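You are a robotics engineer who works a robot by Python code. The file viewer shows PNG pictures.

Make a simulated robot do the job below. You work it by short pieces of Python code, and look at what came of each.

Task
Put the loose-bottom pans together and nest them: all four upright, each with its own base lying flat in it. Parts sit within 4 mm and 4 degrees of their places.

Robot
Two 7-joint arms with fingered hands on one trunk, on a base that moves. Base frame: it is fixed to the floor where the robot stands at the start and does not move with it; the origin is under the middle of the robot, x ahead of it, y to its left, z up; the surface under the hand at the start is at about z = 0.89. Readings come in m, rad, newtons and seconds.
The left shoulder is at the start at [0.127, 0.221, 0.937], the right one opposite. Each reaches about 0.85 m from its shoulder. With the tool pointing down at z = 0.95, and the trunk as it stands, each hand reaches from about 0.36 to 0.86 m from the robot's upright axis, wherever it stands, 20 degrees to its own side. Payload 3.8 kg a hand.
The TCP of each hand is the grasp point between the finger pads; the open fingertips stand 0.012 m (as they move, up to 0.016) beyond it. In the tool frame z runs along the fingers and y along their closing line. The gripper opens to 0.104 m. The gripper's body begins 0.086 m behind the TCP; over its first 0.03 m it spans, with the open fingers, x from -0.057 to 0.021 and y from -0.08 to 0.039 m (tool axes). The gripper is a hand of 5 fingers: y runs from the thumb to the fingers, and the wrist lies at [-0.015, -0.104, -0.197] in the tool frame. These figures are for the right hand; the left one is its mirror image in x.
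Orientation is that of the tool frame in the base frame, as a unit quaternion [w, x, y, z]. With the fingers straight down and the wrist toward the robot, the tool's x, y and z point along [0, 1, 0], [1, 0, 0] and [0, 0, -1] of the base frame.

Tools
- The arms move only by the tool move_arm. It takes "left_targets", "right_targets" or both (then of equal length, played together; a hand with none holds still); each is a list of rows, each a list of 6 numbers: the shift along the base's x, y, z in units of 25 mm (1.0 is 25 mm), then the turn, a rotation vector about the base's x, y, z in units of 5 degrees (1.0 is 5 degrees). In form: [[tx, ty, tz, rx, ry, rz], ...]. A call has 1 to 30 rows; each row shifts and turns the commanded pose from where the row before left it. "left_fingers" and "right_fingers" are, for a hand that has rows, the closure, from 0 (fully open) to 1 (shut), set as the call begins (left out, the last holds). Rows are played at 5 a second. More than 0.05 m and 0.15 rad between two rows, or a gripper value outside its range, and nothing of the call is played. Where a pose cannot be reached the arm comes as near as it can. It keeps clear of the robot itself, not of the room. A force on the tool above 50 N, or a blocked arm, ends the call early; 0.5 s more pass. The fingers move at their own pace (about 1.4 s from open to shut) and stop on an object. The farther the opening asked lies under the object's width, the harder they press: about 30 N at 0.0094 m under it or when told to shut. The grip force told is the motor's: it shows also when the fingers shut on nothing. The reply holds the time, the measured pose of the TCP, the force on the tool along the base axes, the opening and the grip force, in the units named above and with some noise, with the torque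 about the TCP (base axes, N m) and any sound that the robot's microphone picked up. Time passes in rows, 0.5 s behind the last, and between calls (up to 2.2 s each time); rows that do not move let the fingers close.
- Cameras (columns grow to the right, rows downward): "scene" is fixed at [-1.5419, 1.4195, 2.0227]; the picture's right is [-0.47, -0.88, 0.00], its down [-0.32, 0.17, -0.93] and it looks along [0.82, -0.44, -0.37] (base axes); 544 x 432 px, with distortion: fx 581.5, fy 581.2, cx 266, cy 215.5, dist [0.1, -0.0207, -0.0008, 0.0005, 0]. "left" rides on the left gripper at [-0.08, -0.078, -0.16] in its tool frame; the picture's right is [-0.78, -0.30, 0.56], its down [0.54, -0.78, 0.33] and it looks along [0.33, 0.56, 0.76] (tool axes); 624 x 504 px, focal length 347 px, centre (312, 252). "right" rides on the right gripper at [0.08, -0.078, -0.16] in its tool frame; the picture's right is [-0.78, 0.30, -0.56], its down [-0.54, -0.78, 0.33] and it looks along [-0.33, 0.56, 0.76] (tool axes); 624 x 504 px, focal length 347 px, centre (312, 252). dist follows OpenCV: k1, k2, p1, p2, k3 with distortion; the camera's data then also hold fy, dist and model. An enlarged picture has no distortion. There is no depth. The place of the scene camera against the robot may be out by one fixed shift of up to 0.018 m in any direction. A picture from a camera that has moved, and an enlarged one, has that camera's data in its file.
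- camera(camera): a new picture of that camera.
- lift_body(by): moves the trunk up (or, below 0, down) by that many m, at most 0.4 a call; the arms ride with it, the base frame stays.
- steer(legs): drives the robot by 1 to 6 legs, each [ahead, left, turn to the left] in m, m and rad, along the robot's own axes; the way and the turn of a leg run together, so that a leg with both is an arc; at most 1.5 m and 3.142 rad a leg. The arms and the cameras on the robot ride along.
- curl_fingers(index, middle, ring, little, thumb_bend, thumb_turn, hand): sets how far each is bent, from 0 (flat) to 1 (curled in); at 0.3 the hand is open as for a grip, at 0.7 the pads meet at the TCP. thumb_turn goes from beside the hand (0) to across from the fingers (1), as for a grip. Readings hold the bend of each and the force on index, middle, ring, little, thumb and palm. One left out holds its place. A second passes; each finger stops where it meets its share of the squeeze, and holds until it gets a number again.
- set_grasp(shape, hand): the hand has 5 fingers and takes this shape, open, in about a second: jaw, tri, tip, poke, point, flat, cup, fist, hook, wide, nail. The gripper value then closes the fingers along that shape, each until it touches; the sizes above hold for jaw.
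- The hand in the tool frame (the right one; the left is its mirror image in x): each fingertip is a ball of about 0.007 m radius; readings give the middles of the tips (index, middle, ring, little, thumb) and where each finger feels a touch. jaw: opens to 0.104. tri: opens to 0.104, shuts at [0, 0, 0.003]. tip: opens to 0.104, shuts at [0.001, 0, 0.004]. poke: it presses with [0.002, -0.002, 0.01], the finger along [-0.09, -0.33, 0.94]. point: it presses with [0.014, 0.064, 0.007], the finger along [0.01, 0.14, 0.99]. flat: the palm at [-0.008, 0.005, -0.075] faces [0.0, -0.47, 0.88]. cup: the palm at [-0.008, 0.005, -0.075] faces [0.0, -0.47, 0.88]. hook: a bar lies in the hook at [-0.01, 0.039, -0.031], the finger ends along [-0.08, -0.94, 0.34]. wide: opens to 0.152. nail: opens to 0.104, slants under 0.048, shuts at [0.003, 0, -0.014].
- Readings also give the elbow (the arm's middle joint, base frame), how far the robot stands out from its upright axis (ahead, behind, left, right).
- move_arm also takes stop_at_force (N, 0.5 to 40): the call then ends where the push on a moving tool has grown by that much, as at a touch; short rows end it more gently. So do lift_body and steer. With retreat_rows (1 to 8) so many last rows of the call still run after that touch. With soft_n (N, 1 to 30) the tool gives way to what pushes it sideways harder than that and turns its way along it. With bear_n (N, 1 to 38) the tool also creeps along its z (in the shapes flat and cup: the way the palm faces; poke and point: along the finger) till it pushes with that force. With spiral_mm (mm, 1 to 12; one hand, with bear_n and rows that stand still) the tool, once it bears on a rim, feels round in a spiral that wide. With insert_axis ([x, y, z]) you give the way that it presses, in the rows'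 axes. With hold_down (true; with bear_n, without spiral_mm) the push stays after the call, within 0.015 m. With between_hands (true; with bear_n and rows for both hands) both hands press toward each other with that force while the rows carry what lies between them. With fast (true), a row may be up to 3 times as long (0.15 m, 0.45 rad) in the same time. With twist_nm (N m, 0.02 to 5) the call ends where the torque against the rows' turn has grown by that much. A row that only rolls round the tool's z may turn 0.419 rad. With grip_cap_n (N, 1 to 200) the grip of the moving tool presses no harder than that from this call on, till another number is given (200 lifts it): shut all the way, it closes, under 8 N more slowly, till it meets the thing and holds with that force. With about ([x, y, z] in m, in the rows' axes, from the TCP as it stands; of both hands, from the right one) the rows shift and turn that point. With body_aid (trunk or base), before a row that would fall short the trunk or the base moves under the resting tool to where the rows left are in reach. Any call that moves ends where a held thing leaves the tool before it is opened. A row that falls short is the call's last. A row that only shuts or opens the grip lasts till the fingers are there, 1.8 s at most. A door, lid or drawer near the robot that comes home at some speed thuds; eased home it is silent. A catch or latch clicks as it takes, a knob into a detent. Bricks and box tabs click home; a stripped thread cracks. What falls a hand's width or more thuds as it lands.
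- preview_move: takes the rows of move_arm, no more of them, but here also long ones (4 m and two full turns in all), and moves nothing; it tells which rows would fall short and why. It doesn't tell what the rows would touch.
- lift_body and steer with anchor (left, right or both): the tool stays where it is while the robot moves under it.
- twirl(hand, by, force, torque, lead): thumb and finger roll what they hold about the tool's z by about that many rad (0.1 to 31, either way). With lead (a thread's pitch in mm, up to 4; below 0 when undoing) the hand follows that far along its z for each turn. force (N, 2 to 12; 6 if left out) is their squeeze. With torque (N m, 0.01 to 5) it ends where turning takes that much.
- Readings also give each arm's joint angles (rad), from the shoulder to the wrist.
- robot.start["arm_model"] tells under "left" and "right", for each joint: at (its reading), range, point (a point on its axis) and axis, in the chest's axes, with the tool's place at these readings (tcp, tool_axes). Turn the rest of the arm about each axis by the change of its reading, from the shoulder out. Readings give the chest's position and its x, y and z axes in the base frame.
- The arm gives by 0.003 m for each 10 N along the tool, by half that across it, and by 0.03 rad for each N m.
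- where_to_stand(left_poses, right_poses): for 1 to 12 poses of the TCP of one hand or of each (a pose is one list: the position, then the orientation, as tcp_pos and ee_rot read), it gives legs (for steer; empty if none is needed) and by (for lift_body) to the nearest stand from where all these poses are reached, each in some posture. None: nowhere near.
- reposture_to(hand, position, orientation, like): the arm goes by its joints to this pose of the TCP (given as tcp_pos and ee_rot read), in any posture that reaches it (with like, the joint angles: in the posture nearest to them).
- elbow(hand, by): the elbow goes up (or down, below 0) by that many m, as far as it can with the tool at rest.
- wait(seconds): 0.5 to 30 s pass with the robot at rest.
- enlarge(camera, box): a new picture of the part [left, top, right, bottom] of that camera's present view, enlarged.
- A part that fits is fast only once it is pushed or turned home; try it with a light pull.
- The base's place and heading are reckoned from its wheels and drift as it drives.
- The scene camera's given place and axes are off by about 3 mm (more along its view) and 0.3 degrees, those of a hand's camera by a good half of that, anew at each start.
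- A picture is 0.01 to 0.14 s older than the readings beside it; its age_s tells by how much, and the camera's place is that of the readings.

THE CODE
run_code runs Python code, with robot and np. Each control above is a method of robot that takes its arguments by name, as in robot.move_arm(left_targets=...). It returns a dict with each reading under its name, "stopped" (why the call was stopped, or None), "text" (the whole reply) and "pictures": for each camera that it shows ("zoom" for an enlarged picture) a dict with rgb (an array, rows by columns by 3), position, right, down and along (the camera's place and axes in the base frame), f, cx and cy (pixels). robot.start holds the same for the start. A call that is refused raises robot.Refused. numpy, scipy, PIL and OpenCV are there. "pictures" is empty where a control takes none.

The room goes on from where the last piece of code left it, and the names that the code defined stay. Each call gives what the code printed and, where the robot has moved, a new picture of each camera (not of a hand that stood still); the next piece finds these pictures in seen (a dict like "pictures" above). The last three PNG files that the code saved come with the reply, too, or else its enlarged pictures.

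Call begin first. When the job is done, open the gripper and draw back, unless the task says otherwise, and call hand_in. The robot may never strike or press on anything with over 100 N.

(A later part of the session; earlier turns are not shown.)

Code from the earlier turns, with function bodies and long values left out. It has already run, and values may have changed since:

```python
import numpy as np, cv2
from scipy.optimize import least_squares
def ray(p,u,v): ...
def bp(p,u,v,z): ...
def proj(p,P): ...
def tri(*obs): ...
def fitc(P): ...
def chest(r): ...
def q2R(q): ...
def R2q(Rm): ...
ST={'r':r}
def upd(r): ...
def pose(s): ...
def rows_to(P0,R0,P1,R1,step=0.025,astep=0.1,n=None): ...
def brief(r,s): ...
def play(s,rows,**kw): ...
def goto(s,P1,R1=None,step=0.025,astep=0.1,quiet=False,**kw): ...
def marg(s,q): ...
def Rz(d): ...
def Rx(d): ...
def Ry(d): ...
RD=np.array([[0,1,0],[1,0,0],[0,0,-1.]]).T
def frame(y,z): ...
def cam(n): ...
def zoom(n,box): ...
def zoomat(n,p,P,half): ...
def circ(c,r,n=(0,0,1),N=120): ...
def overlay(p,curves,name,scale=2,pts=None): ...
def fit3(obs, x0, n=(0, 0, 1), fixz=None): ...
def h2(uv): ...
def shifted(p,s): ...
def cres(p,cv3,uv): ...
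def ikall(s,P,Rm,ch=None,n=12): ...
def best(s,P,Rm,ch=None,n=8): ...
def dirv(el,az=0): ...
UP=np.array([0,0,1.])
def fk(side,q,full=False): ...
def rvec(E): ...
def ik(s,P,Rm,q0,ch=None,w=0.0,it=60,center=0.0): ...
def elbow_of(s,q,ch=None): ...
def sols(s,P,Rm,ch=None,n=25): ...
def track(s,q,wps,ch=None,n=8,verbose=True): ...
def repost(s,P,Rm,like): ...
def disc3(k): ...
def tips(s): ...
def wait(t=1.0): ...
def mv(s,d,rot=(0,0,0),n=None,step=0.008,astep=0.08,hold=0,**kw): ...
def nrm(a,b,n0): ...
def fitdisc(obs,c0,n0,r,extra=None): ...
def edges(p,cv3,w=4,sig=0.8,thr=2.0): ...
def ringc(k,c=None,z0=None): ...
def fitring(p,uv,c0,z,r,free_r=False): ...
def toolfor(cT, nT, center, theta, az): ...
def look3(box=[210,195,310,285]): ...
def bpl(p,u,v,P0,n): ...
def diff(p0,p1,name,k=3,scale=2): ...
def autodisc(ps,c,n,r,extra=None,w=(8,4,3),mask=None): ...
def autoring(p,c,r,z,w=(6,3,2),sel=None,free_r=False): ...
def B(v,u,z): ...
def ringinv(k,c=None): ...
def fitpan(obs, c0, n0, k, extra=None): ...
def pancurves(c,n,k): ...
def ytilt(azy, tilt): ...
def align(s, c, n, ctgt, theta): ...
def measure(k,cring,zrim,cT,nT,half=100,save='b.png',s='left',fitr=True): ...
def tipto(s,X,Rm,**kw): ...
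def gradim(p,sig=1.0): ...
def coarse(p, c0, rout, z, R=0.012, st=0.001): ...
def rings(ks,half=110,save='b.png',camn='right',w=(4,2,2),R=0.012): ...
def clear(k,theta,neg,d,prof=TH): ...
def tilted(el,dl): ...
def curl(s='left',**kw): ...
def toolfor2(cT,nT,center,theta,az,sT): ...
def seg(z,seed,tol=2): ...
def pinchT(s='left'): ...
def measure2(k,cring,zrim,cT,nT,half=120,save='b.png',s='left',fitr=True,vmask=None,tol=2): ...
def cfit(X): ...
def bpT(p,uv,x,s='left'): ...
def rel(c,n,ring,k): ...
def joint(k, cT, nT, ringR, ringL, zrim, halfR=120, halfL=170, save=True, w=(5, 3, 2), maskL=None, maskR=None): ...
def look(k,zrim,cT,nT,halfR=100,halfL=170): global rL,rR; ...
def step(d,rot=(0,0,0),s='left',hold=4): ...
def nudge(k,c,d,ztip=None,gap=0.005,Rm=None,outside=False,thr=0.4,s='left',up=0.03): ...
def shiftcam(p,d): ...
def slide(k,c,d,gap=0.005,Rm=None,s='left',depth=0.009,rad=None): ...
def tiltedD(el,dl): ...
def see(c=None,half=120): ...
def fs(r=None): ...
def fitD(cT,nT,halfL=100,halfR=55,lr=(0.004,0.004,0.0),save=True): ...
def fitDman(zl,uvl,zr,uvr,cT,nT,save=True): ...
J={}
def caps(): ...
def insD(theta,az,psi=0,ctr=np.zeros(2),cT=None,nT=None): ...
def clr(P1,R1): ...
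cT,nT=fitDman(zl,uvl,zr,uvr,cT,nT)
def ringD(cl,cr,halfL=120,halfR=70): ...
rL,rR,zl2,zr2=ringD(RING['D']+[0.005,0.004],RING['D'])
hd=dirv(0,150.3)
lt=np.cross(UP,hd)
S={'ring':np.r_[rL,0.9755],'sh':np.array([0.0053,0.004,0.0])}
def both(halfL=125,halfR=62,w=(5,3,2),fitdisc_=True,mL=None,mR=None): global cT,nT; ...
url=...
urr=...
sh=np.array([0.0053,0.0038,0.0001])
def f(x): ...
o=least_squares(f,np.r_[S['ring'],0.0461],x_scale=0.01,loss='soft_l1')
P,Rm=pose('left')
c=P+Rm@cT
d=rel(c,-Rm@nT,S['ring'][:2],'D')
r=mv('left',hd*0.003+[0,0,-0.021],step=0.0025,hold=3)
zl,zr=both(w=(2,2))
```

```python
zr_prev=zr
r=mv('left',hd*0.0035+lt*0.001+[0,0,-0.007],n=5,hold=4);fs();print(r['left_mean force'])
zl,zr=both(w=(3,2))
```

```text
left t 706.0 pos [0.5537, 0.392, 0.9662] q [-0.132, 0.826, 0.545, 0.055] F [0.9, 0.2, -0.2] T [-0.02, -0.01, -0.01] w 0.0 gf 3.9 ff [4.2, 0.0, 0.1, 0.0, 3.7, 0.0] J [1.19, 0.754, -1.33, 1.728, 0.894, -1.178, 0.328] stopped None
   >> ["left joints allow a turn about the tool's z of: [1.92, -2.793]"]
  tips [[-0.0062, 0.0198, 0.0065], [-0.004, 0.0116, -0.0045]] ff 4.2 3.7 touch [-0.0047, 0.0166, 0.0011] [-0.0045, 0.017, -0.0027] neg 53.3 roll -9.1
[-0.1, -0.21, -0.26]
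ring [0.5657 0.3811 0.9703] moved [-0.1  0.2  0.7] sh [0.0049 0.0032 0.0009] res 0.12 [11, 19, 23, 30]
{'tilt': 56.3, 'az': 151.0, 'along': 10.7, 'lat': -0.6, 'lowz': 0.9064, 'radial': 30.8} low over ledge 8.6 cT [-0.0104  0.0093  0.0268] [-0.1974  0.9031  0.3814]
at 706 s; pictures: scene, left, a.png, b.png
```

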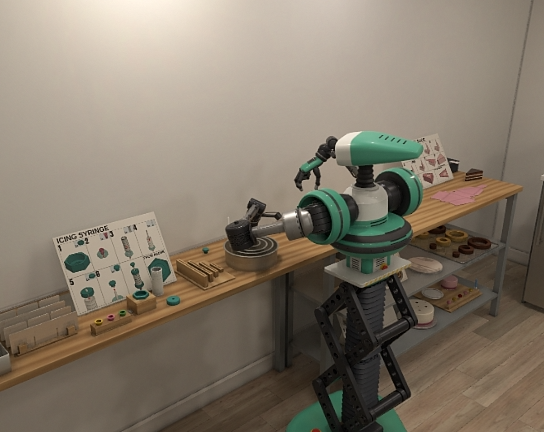

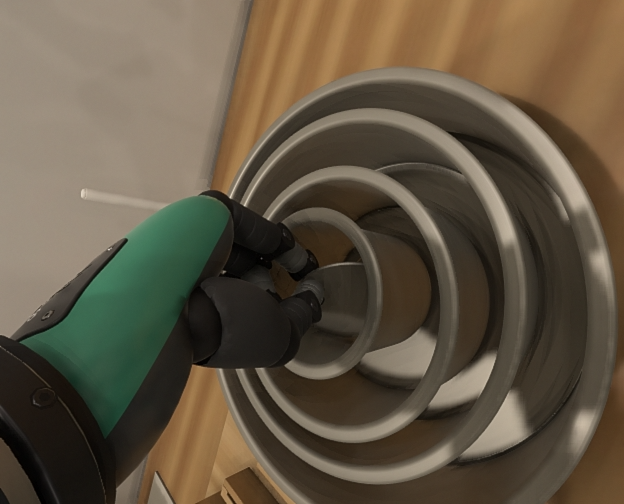

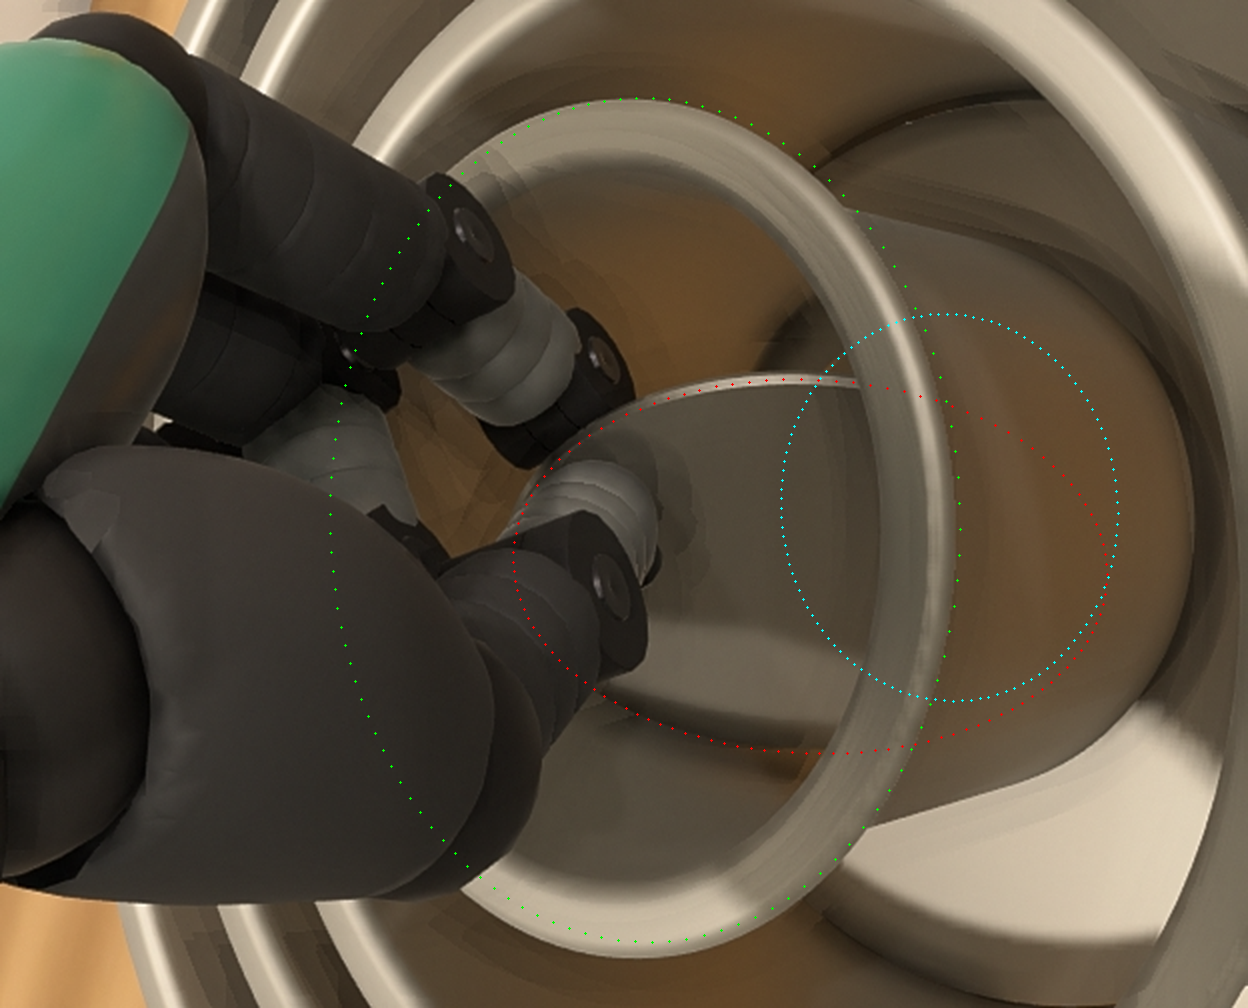

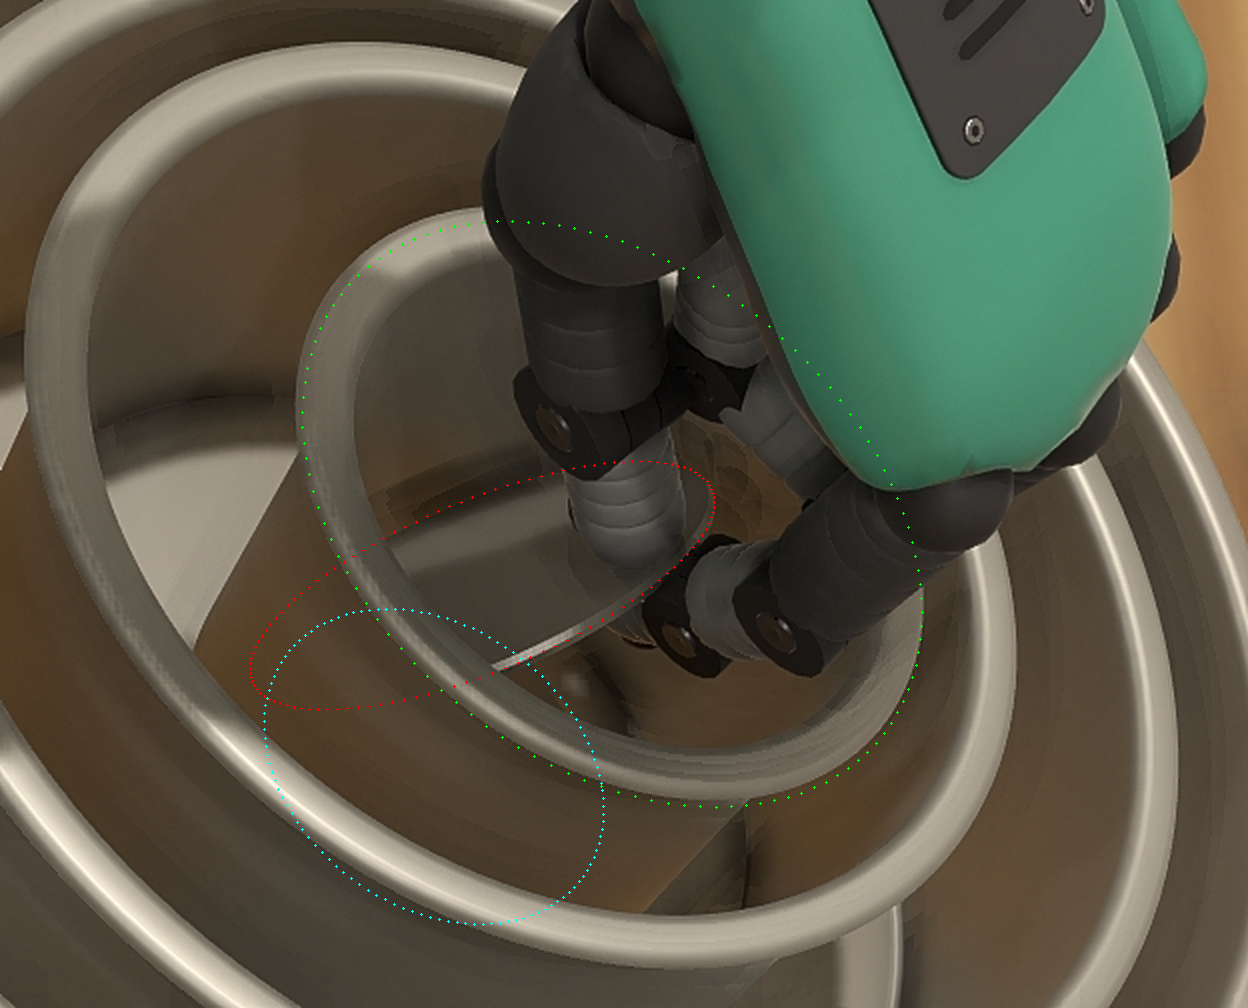

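```python
P1,R1=align('left',S['c'],-S['n'],S['c']-hd*0.0003,np.degrees(np.arccos(-S['n'][2]))-2.5)
r=goto('left',P1,R1,step=0.001,astep=0.012);fs()
r=wait(1.5);f0=np.array(r['left_mean force']);print(f0)
for i in range(12):
    r=step([0,0,-0.001],hold=5)
    if r['left_mean force'][2]-f0[2]>0.7 or abs(r['left_finger forces'][0]-r['left_finger forces'][4]-0.3)>0.8:break
fs()
zl,zr=both(w=(4,2))
```

```text
left t 707.1 pos [0.5536, 0.3919, 0.9652] q [-0.152, 0.826, 0.541, 0.043] F [-0.6, -1.1, -0.2] T [0.0, -0.02, 0.0] w 0.0 gf 3.8 ff [4.0, 0.1, 0.0, 0.0, 3.9, 0.1] J [1.208, 0.721, -1.337, 1.688, 0.918, -1.222, 0.305] stopped None
   >> ["left joints allow a turn about the tool's z of: [1.745, -2.618]"]
   err mm [-1.4962  0.6791 -1.1922] deg [-0.0457  0.261  -0.0674]
  tips [[-0.0062, 0.0198, 0.0065], [-0.004, 0.0116, -0.0045]] ff 4.0 3.9 touch [-0.0048, 0.017, 0.0021] [-0.0042, 0.017, -0.003] neg 53.3 roll -9.1
[ 0.17  0.07 -0.02]
[0.5558, 0.391, 0.9639] meanF [0.06, 0.03, -0.1] ff [4.1, 0.0, 0.0, 0.1, 3.8, 0.0] None
[0.5544, 0.391, 0.9645] meanF [0.23, -0.23, 0.03] ff [4.2, 0.0, 0.0, 0.0, 3.8, 0.0] None
[0.5546, 0.3911, 0.964] meanF [0.13, -0.18, 0.06] ff [4.2, 0.0, 0.0, 0.1, 3.7, 0.0] None
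[0.5549, 0.3922, 0.9617] meanF [0.16, 0.05, -0.12] ff [4.1, 0.0, 0.1, 0.0, 3.8, 0.0] None
[0.5552, 0.3922, 0.9612] meanF [0.25, -0.04, -0.1] ff [4.2, 0.0, 0.0, 0.0, 3.8, 0.1] None
[0.5546, 0.3908, 0.9608] meanF [0.15, 0.01, -0.16] ff [4.1, 0.1, 0.0, 0.0, 3.9, 0.1] None
[0.5551, 0.3917, 0.9602] meanF [0.55, 0.05, -0.17] ff [4.2, 0.1, 0.0, 0.0, 3.8, 0.0] None
[0.5549, 0.3916, 0.9581] meanF [0.35, -0.16, -0.23] ff [4.3, 0.0, 0.0, 0.1, 3.9, 0.0] None
[0.555, 0.3916, 0.9578] meanF [-0.35, -0.01, 0.06] ff [4.2, 0.4, 0.0, 0.1, 4.0, 0.0] None
[0.5559, 0.3899, 0.9564] meanF [-0.33, 0.08, 1.66] ff [4.4, 1.4, 0.0, 0.0, 3.9, 0.0] None
  tips [[-0.0062, 0.0198, 0.0065], [-0.004, 0.0116, -0.0045]] ff 4.4 3.9 touch [-0.0051, 0.0169, 0.001] [-0.0049, 0.0163, -0.0028] neg 53.3 roll -9.1
ring [0.5655 0.3809 0.9702] moved [-0.1 -0.2 -0.2] sh [0.005  0.0023 0.0006] res 0.17 [8, 10, 10, 20]
{'tilt': 54.3, 'az': 150.1, 'along': 8.6, 'lat': 0.1, 'lowz': 0.8963, 'radial': 29.7} low over ledge -1.4 cT [-0.0106  0.0098  0.0276] [-0.2062  0.9053  0.3714]
at 722 s; pictures: scene, left, a.png, b.png
```

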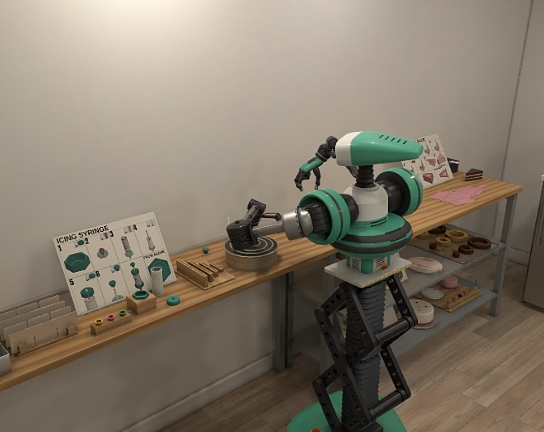

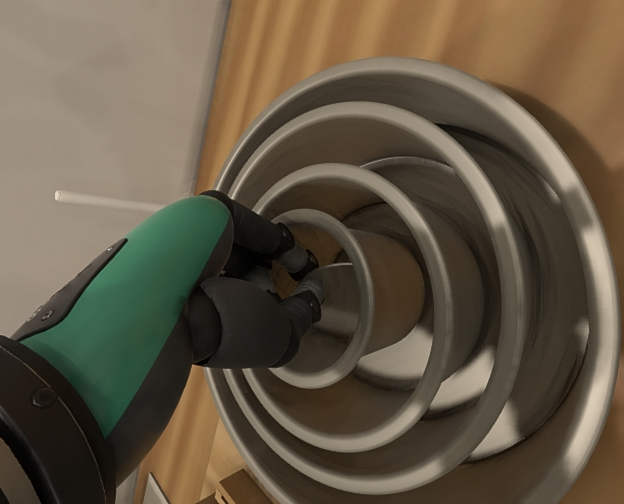

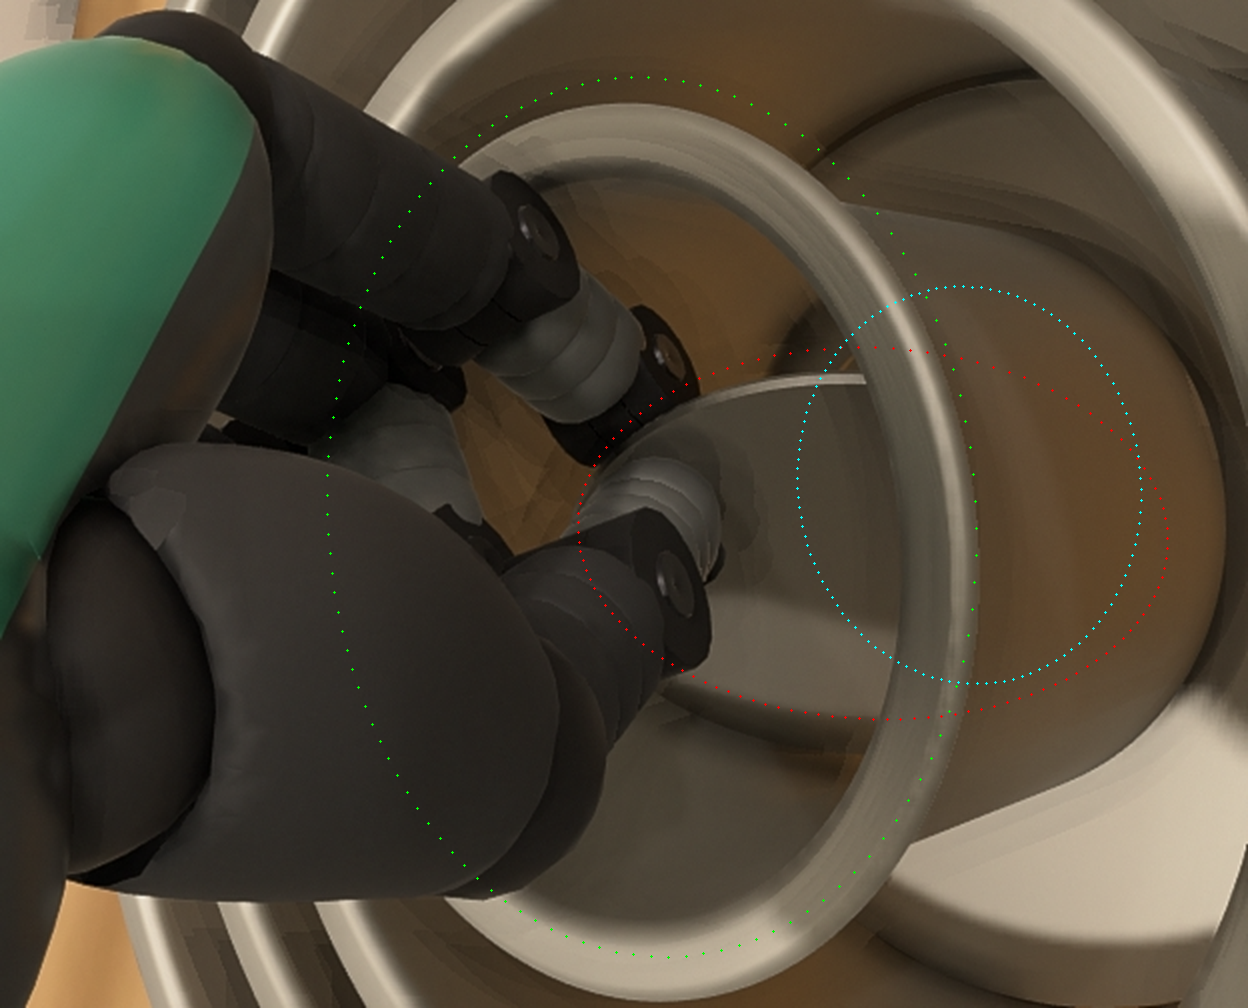

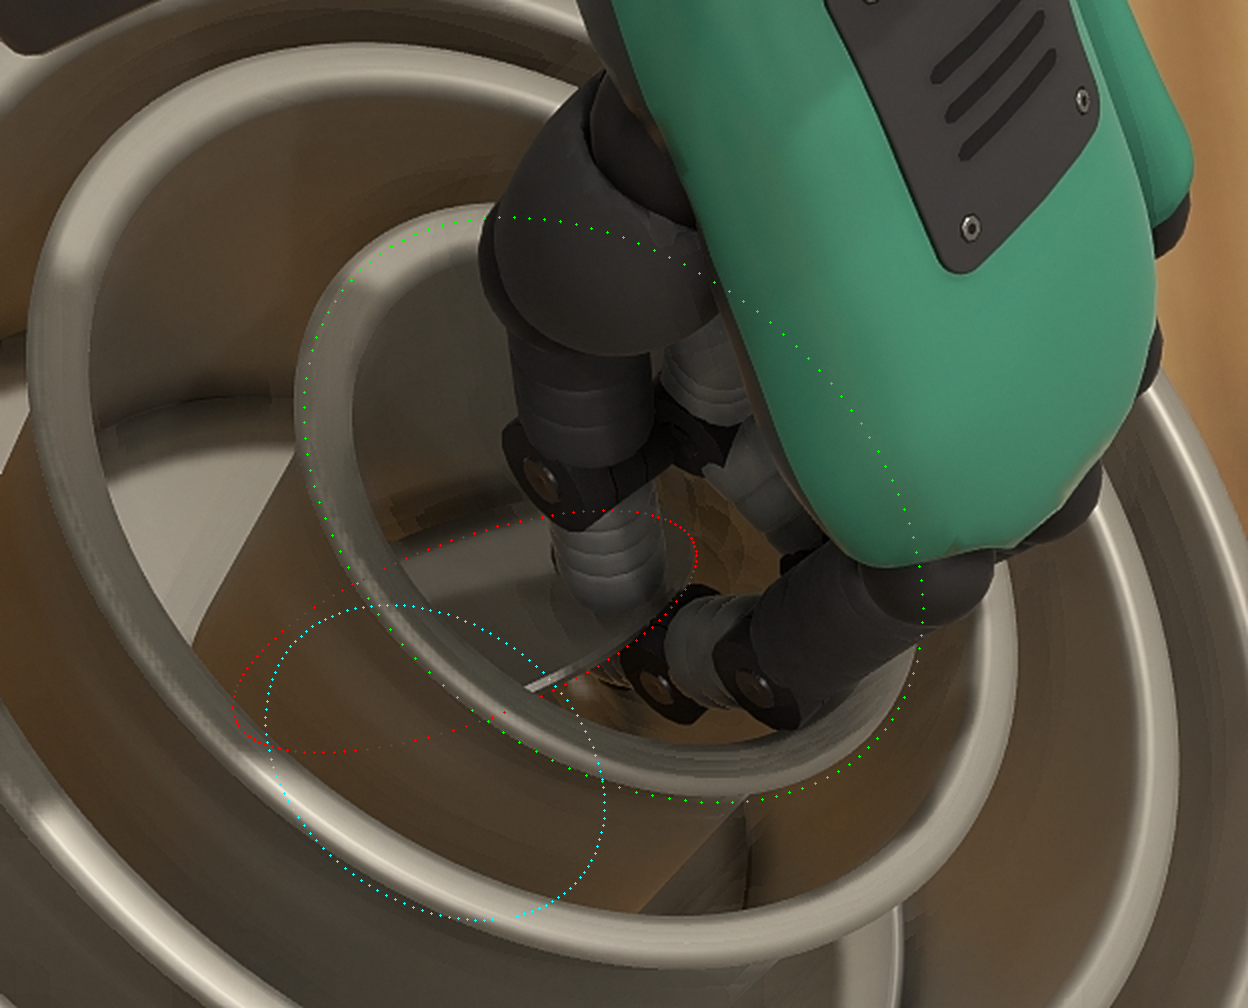

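```python
P,Rm=pose('left');low=S['ring']+hd*0.03-UP*0.0725
parts=[P+Rm@np.array(v) for v in ((0.015,-0.104,-0.197),(-0.08,-0.078,-0.16),(0,0.03,-0.08),(0,-0.03,-0.13),(0,-0.04,-0.06))]
print('low',low,'parts',np.round(parts,3))
qR=np.array(ST['r']['right_joint angles'])
for PR1,az in (((0.60,0.27,1.25),70),((0.62,0.29,1.27),65),((0.58,0.27,1.25),75)):
    RR1=Rz(az)@RD;o_=np.array(PR1)+RR1@[0.08,-0.078,-0.16];k=0.075/(o_[2]-low[2]);Y=low+k*(o_-low)
    u=(o_-low)/np.linalg.norm(o_-low)
    print(PR1,'cam',o_,'radial at rim',np.hypot(*(Y-S['ring'])[:2]).round(4),'dist of parts to sight line',[round(float(np.linalg.norm(np.cross(p_-low,u))),3) for p_ in parts],'dist to right tcp',[round(float(np.linalg.norm(p_-PR1)),3) for p_ in parts])
    track('right',qR,[(np.array(PR1),RR1)])
```

```text
low [0.5395 0.3958 0.8977] parts [[0.485 0.383 1.168]
 [0.467 0.301 1.105]
 [0.59  0.355 1.026]
 [0.54  0.363 1.086]
 [0.525 0.387 1.021]]
(0.6, 0.27, 1.25) cam [0.4981 0.2241 1.41  ] radial at rim 0.0337 dist of parts to sight line [0.082, 0.06, 0.061, 0.032, 0.031] dist to right tcp [0.181, 0.199, 0.239, 0.197, 0.267]
    [ 1.43  0.17 -0.68  1.26 -1.99  1.65  2.97] marg 0.03 err 0.0 jump 0.11 elb [ 0.417  -0.0358  1.2437]
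(0.62, 0.29, 1.27) cam [0.5145 0.2531 1.43  ] radial at rim 0.03 dist of parts to sight line [0.072, 0.073, 0.057, 0.019, 0.025] dist to right tcp [0.193, 0.225, 0.254, 0.213, 0.283]
    [ 1.49  0.04 -0.61  1.08 -2.13  1.66  2.97] marg 0.03 err 0.0 jump 0.15 elb [ 0.4127 -0.0004  1.2638]
(0.58, 0.27, 1.25) cam [0.4825 0.2154 1.41  ] radial at rim 0.0363 dist of parts to sight line [0.082, 0.053, 0.065, 0.037, 0.033] dist to right tcp [0.169, 0.186, 0.239, 0.192, 0.263]
    [ 1.46  0.24 -0.77  1.32 -1.84  1.62  2.96] marg 0.03 err 0.0 jump 0.11 elb [ 0.4188 -0.0532  1.2506]
at 722 s; pictures: none, as the robot has not moved
```

```python
from PIL import Image
r=upd(robot.wait(seconds=0.5));brief(r,'left');fs();print(r['left_mean force'])
for n,half in [('right',70),('left',150)]:
    p=cam(n);z=zoomat(n,p,np.r_[S['ring'][:2],0.95],half);Image.fromarray(z['rgb']).save(n+'.png')
p=cam('scene');z=zoomat('scene',p,np.r_[S['ring'][:2],1.0],55);Image.fromarray(z['rgb']).save('sc.png')
print(S, J)
```

```text
left t 722.1 pos [0.5559, 0.3899, 0.9565] q [-0.15, 0.826, 0.542, 0.044] F [-0.6, 0.3, 1.6] T [0.0, -0.04, -0.01] w 0.0 gf 4.6 ff [4.3, 1.4, 0.0, 0.0, 3.9, 0.1] J [1.192, 0.717, -1.342, 1.679, 0.902, -1.203, 0.307] stopped None
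  tips [[-0.0062, 0.0198, 0.0065], [-0.004, 0.0116, -0.0045]] ff 4.3 3.9 touch [-0.0049, 0.0171, 0.0012] [-0.0047, 0.0161, -0.0024] neg 53.3 roll -9.1
[-0.39, -0.1, 1.8]
{'ring': array([0.5655, 0.3809, 0.9702]), 'sh': array([0.005 , 0.0023, 0.0006]), 'c': array([0.558 , 0.3851, 0.9257]), 'n': array([ 0.7044, -0.405 , -0.5828])} {'DIP': array([-0.0067,  0.0255, -0.0127]), 'PIP': array([-0.0075,  0.0311, -0.0363]), 'thIP': array([-0.004 , -0.0052, -0.0246]), 'midPIP': array([ 0.011 ,  0.0286, -0.0349])}
at 722 s; pictures: scene, right.png, left.png, sc.png
```

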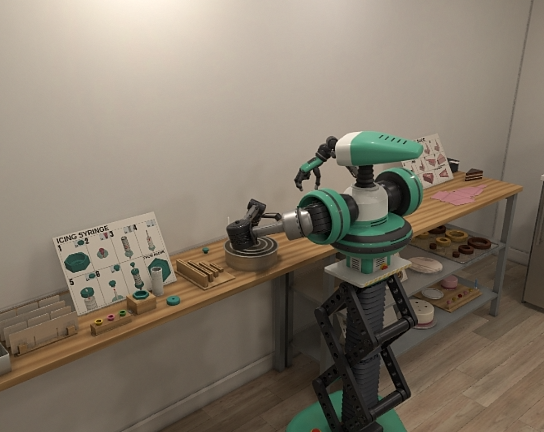

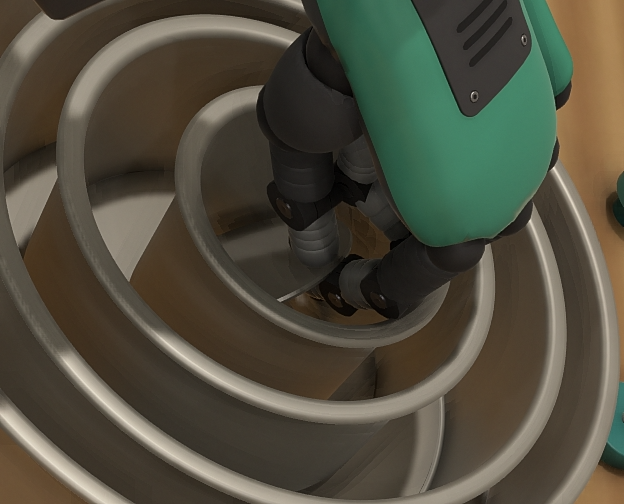

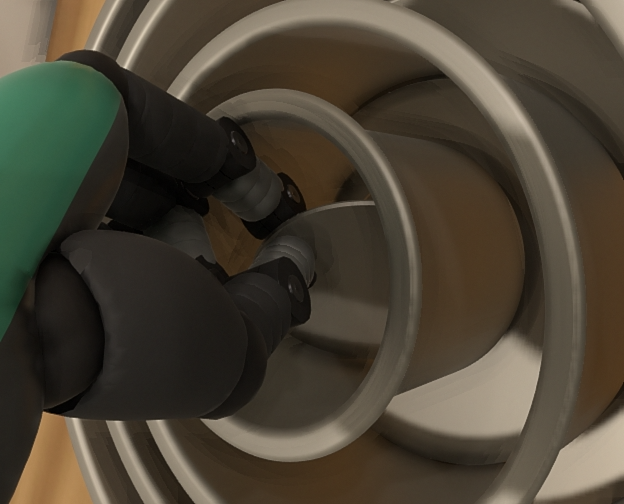

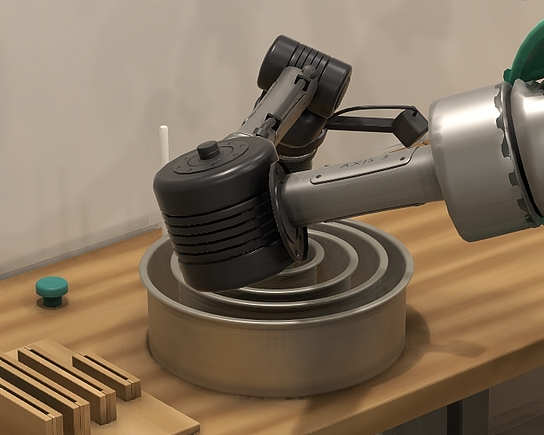

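```python
print(hd,lt)
r=step(np.array(hd)*0.0004+[0,0,-0.001]);fs()
```

```text
[-0.8686  0.4955 -0.    ] [-0.4955 -0.8686  0.    ]
[0.5559, 0.3897, 0.9561] meanF [-0.41, -0.11, 2.56] ff [4.4, 2.1, 0.0, 0.1, 3.9, 0.0] None
  tips [[-0.0058, 0.0217, 0.0063], [-0.004, 0.0116, -0.0045]] ff 4.4 3.9 touch [-0.0051, 0.0174, 0.0006] [-0.005, 0.0167, -0.0028] neg 46.9 roll -6.9
at 723 s; pictures: scene
```

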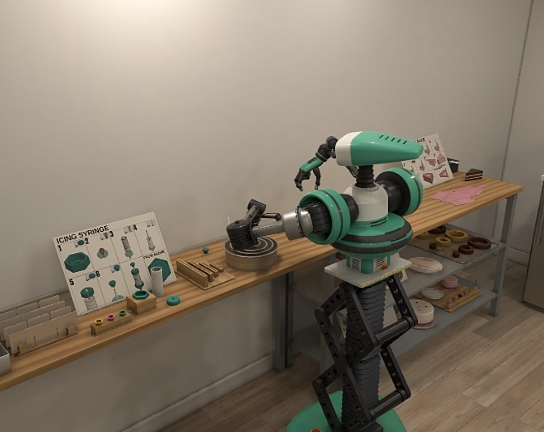

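```python
P,Rm=pose('left');c0=np.r_[S['ring'][:2],0]
def loc(X):
    d=np.array(X)-c0;return np.round([d@hd*1000,d@lt*1000,d[2]*1000],1)
T=tips('left')
print('index',loc(T[0]),'thumb',loc(T[4]))
for k,v in J.items():print(k,loc(P+Rm@v))
cW=P+Rm@cT;nW=Rm@nT
print('disc',loc(cW),nW@hd,nW@lt,nW[2])
cv=circ(cW,0.0362,nW,360);print('low',loc(cv[cv[:,2].argmin()]),'high',loc(cv[cv[:,2].argmax()]))
print('tool axes in (hd,lt,up)',np.round(np.array([hd,lt,UP])@Rm,2))
print(ST['r']['left_bend'])
```

```text
index [ -7.4  -1.4 944.5] thumb [  0.1   0.5 957.1]
DIP [-15.4   3.  961.6]
PIP [-26.1   8.1 982.7]
thIP [ 12.    6.9 979.6]
midPIP [-21.9  -9.8 986.2]
disc [  9.1   0.6 926.3] -0.7975832497154984 0.002556978440835011 -0.6032034661990245
low [ 31.    0.6 897.4] high [-12.7   0.6 955.1]
tool axes in (hd,lt,up) [[ 0.08 -0.97  0.22]
 [-0.97 -0.13 -0.21]
 [ 0.24 -0.2  -0.95]]
[0.58, 0.93, 0.95, 0.96, 0.81, 1.0]
at 723 s; pictures: none, as the robot has not moved
```

```python
r=curl(index=0.55);fs()
T=tips('left');print('index',loc(T[0]),'thumb',loc(T[4]))
def look2(h1=60,h2_=130):
    for n,half in [('right',h1),('left',h2_)]:
        p=cam(n);z=zoomat(n,p,np.r_[S['ring'][:2],0.95],half);Image.fromarray(z['rgb']).save(n+'.png')
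look2()
```

```text
bend [0.57, 0.93, 0.95, 0.96, 0.81, 1.0] ff [6.2, 0.7, 0.1, 0.1, 5.9, 0.0] F [0.2, 0.1, 0.7] stop None
[[-0.0078, 0.0205, 0.0059], [0.0082, -0.004, -0.0476], [-0.0045, 0.0118, -0.0054]]
  tips [[-0.0078, 0.0205, 0.0059], [-0.0045, 0.0118, -0.0054]] ff 6.2 5.9 touch [-0.0068, 0.0219, -0.0101] [-0.0047, 0.0168, -0.0039] neg 52.4 roll -13.0
index [ -5.    0.9 945.6] thumb [  1.1   1.2 958.9]
at 725 s; pictures: scene, right.png, left.png
```

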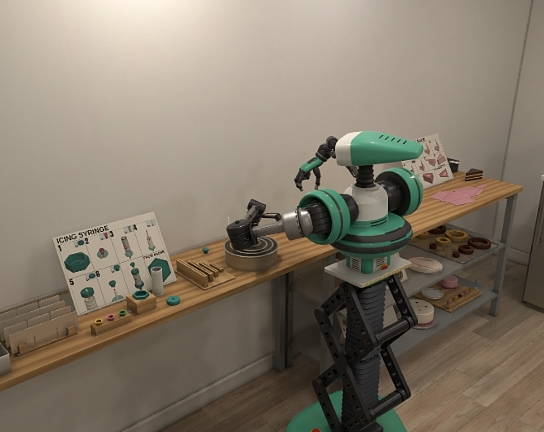

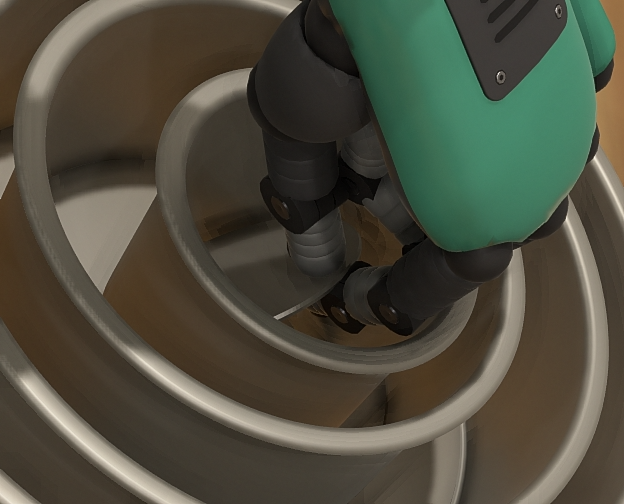

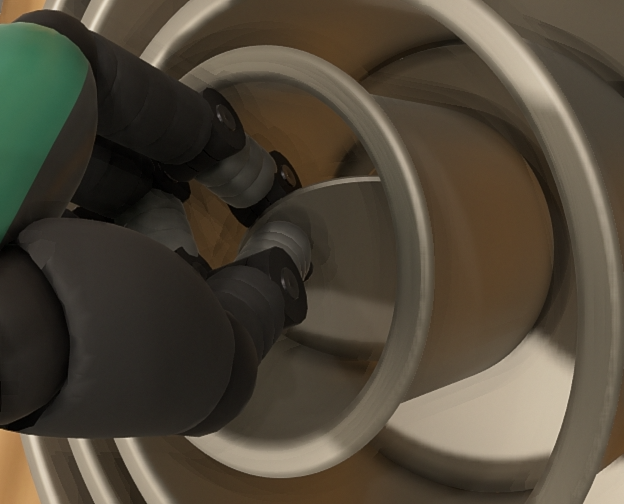

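```python
r=curl(index=0.51);fs()
T=tips('left');print('index',loc(T[0]),'thumb',loc(T[4]))
look2()
```

```text
bend [0.54, 0.93, 0.95, 0.96, 0.83, 1.0] ff [1.2, 0.1, 0.0, 0.1, 1.1, 0.1] F [0.6, -1.1, -0.6] stop None
[[-0.0064, 0.0259, 0.0062], [0.0082, -0.004, -0.0476], [-0.0036, 0.0138, -0.0069]]
  tips [[-0.0064, 0.0259, 0.0062], [-0.0036, 0.0138, -0.0069]] ff 1.2 1.1 touch [-0.0073, 0.0247, -0.0103] [-0.0051, 0.0194, -0.0037] neg 47.3 roll -8.9
index [-10.   -1.4 944.2] thumb [ -1.    0.3 959.8]
at 726 s; pictures: scene, right.png, left.png
```

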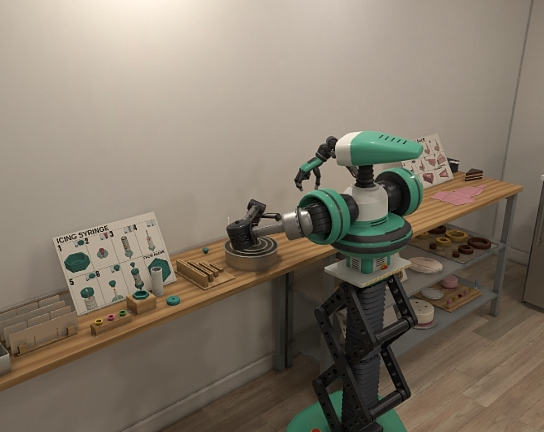

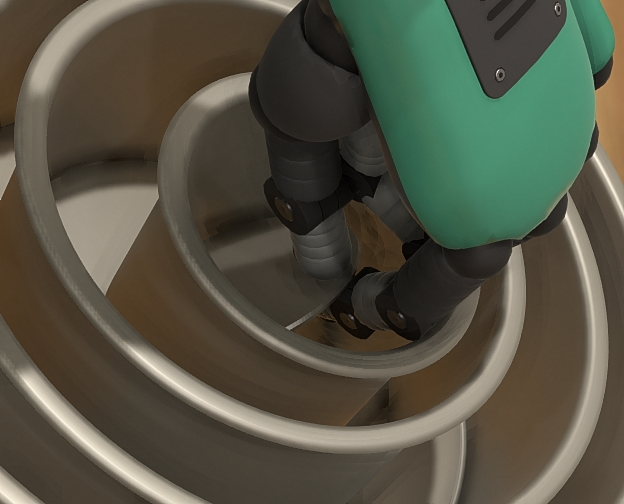

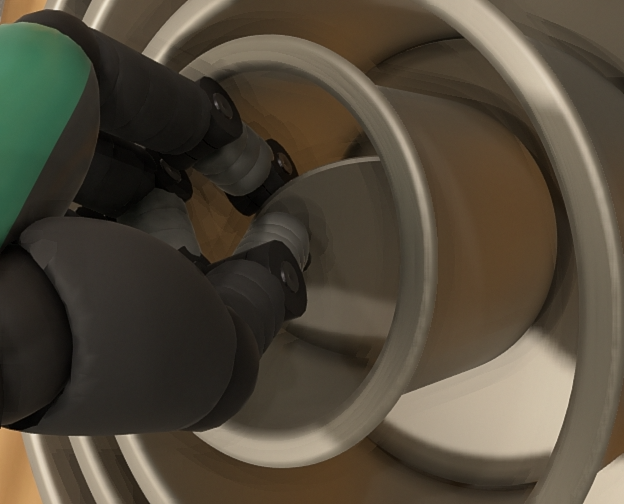

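```python
r=curl(thumb_bend=0.72);fs()
T=tips('left');print('index',loc(T[0]),'thumb',loc(T[4]))
r=upd(robot.wait(seconds=0.5));print(r['left_mean force'],r['left_finger forces'])
look2()
```

```text
bend [0.51, 0.93, 0.95, 0.96, 0.72, 1.0] ff [0.2, 0.1, 0.0, 0.0, 0.0, 0.0] F [0.4, 0.8, 0.7] stop None
[[-0.0055, 0.0299, 0.0064], [0.0082, -0.004, -0.0476], [0.0002, -0.0058, 0.0031]]
Traceback (most recent call last):
  File "code165", line 1, in <module>
    r=curl(thumb_bend=0.72);fs()
                            ~~^^
  File "code146", line 4, in fs
    print('  tips',t[[0,4]].tolist(),'ff',r['left_finger forces'][0],r['left_finger forces'][4],'touch',r['left_touch'][0],r['left_touch'][4],'neg',np.degrees(np.arctan2(dd[2],dd[1])).round(1),'roll',np.degrees(np.arctan2(dd[0],np.hypot(dd[1],dd[2]))).round(1))
                                                                                                        ~^^^^^^^^^^^^^^
KeyError: 'left_touch'
at 727 s; pictures: scene, left
```

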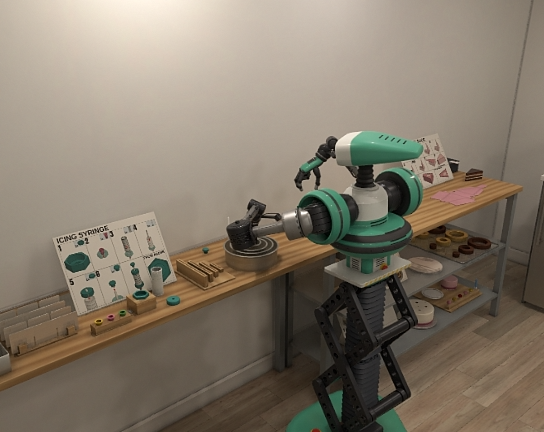

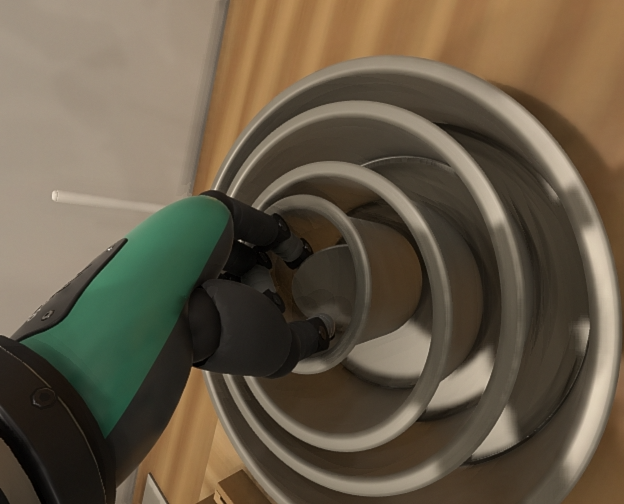

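```python
r=upd(robot.wait(seconds=0.5));print(r['left_mean force'],r['left_finger forces']);brief(r,'left')
T=tips('left');print('index',loc(T[0]),'thumb',loc(T[4]))
look2()
```

```text
[0.15, -0.12, -0.18] [0.1, 0.1, 0.0, 0.0, 0.1, 0.0]
left t 727.4 pos [0.5561, 0.3922, 0.9562] q [-0.151, 0.826, 0.541, 0.043] F [0.9, -1.0, -1.1] T [-0.05, -0.02, 0.06] w 0.0215 gf 0.2 ff [0.1, 0.1, 0.0, 0.0, 0.1, 0.0] J [1.19, 0.716, -1.342, 1.676, 0.902, -1.203, 0.305] stopped None
index [-14.2  -5.  942.8] thumb [ 20.1  -5.2 954.5]
at 727 s; pictures: scene, right.png, left.png
```

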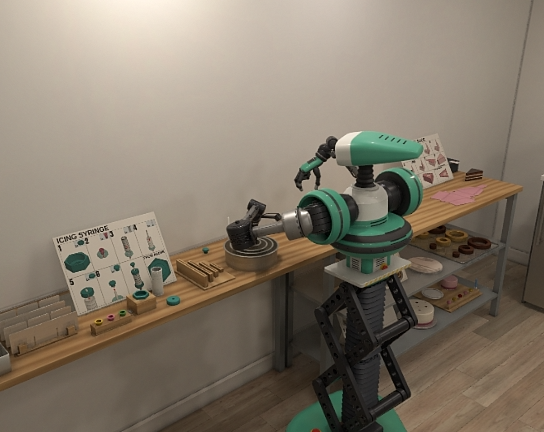

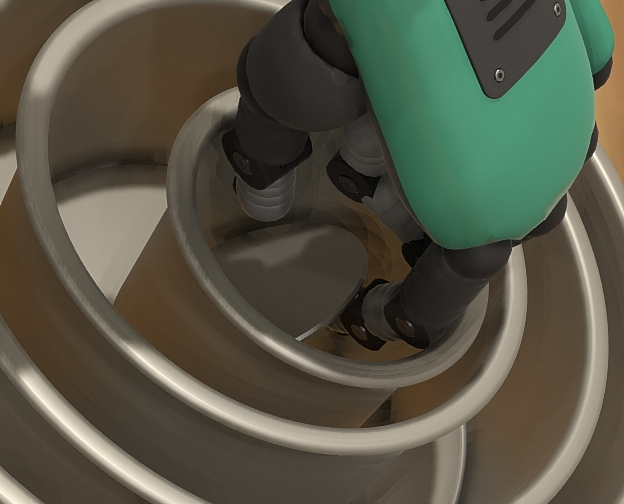

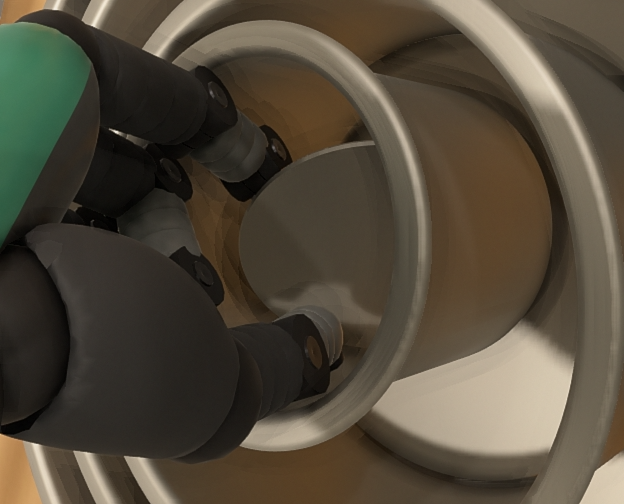

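```python
pl=cam('left');pr=cam('right');zl=zoomat('left',pl,np.r_[S['ring'][:2],0.95],130);zr=zoomat('right',pr,np.r_[S['ring'][:2],0.95],60)
uvl=np.array([(372,142),(330,148),(290,162),(255,192),(239,240),(250,280),(272,305)],float)
uvr=np.array([(300,340),(330,322),(355,295),(367,260),(355,235),(320,224),(280,225)],float)
g=S['ring'].copy()-np.array(hd)*0.004;sh=S['sh'].copy();c=cW-np.array(hd)*0.005;n=nW.copy()
from scipy.optimize import least_squares
for ww in (8,4,2):
    ul=np.array(edges(zl,circ(g,0.0461,UP,90),ww));ur=np.array(edges(zr,circ(g-sh,0.0461,UP,90),ww))
    def f(x):
        nn=nrm(x[3],x[4],n)
        e=cres(zl,circ(x[:3],0.0362,nn,540),uvl)+cres(zr,circ(x[:3]-x[8:11],0.0362,nn,540),uvr)+cres(zl,circ(x[5:8],0.0461,UP,540),ul)+cres(zr,circ(x[5:8]-x[8:11],0.0461,UP,540),ur)
        return np.array(e+list((x[8:11]-S['sh'])*500)+[(x[7]-0.973)*300])
    o=least_squares(f,np.r_[c,0,0,g,sh],x_scale=[.01]*3+[.1]*2+[.01]*6,loss='soft_l1',max_nfev=25)
    c,n,g,sh=o.x[:3],nrm(o.x[3],o.x[4],n),o.x[5:8],o.x[8:11]
print(g,sh,c,n,np.round(o.fun[:14],1));print(rel(c,-n,g[:2],'D'))
overlay(zl,[circ(c,0.0362,n),circ(g,0.0461)],'a.png');overlay(zr,[circ(c-sh,0.0362,n),circ(g-sh,0.0461)],'b.png')
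```

```text
[0.5704 0.3789 0.9701] [0.0054 0.0021 0.0006] [0.5623 0.3803 0.9264] [ 0.7032 -0.3136 -0.638 ] [-0.5 -0.3  0.3  0.6  0.5  0.4 -0.1  0.2  0.4 -0.3 -1.2 -0.4 -0.2  0.1]
{'tilt': np.float64(50.4), 'az': np.float64(156.0), 'along': np.float64(8.0), 'lat': np.float64(2.0), 'lowz': np.float64(0.8985), 'radial': np.float64(31.1)}
at 727 s; pictures: a.png, b.png
```

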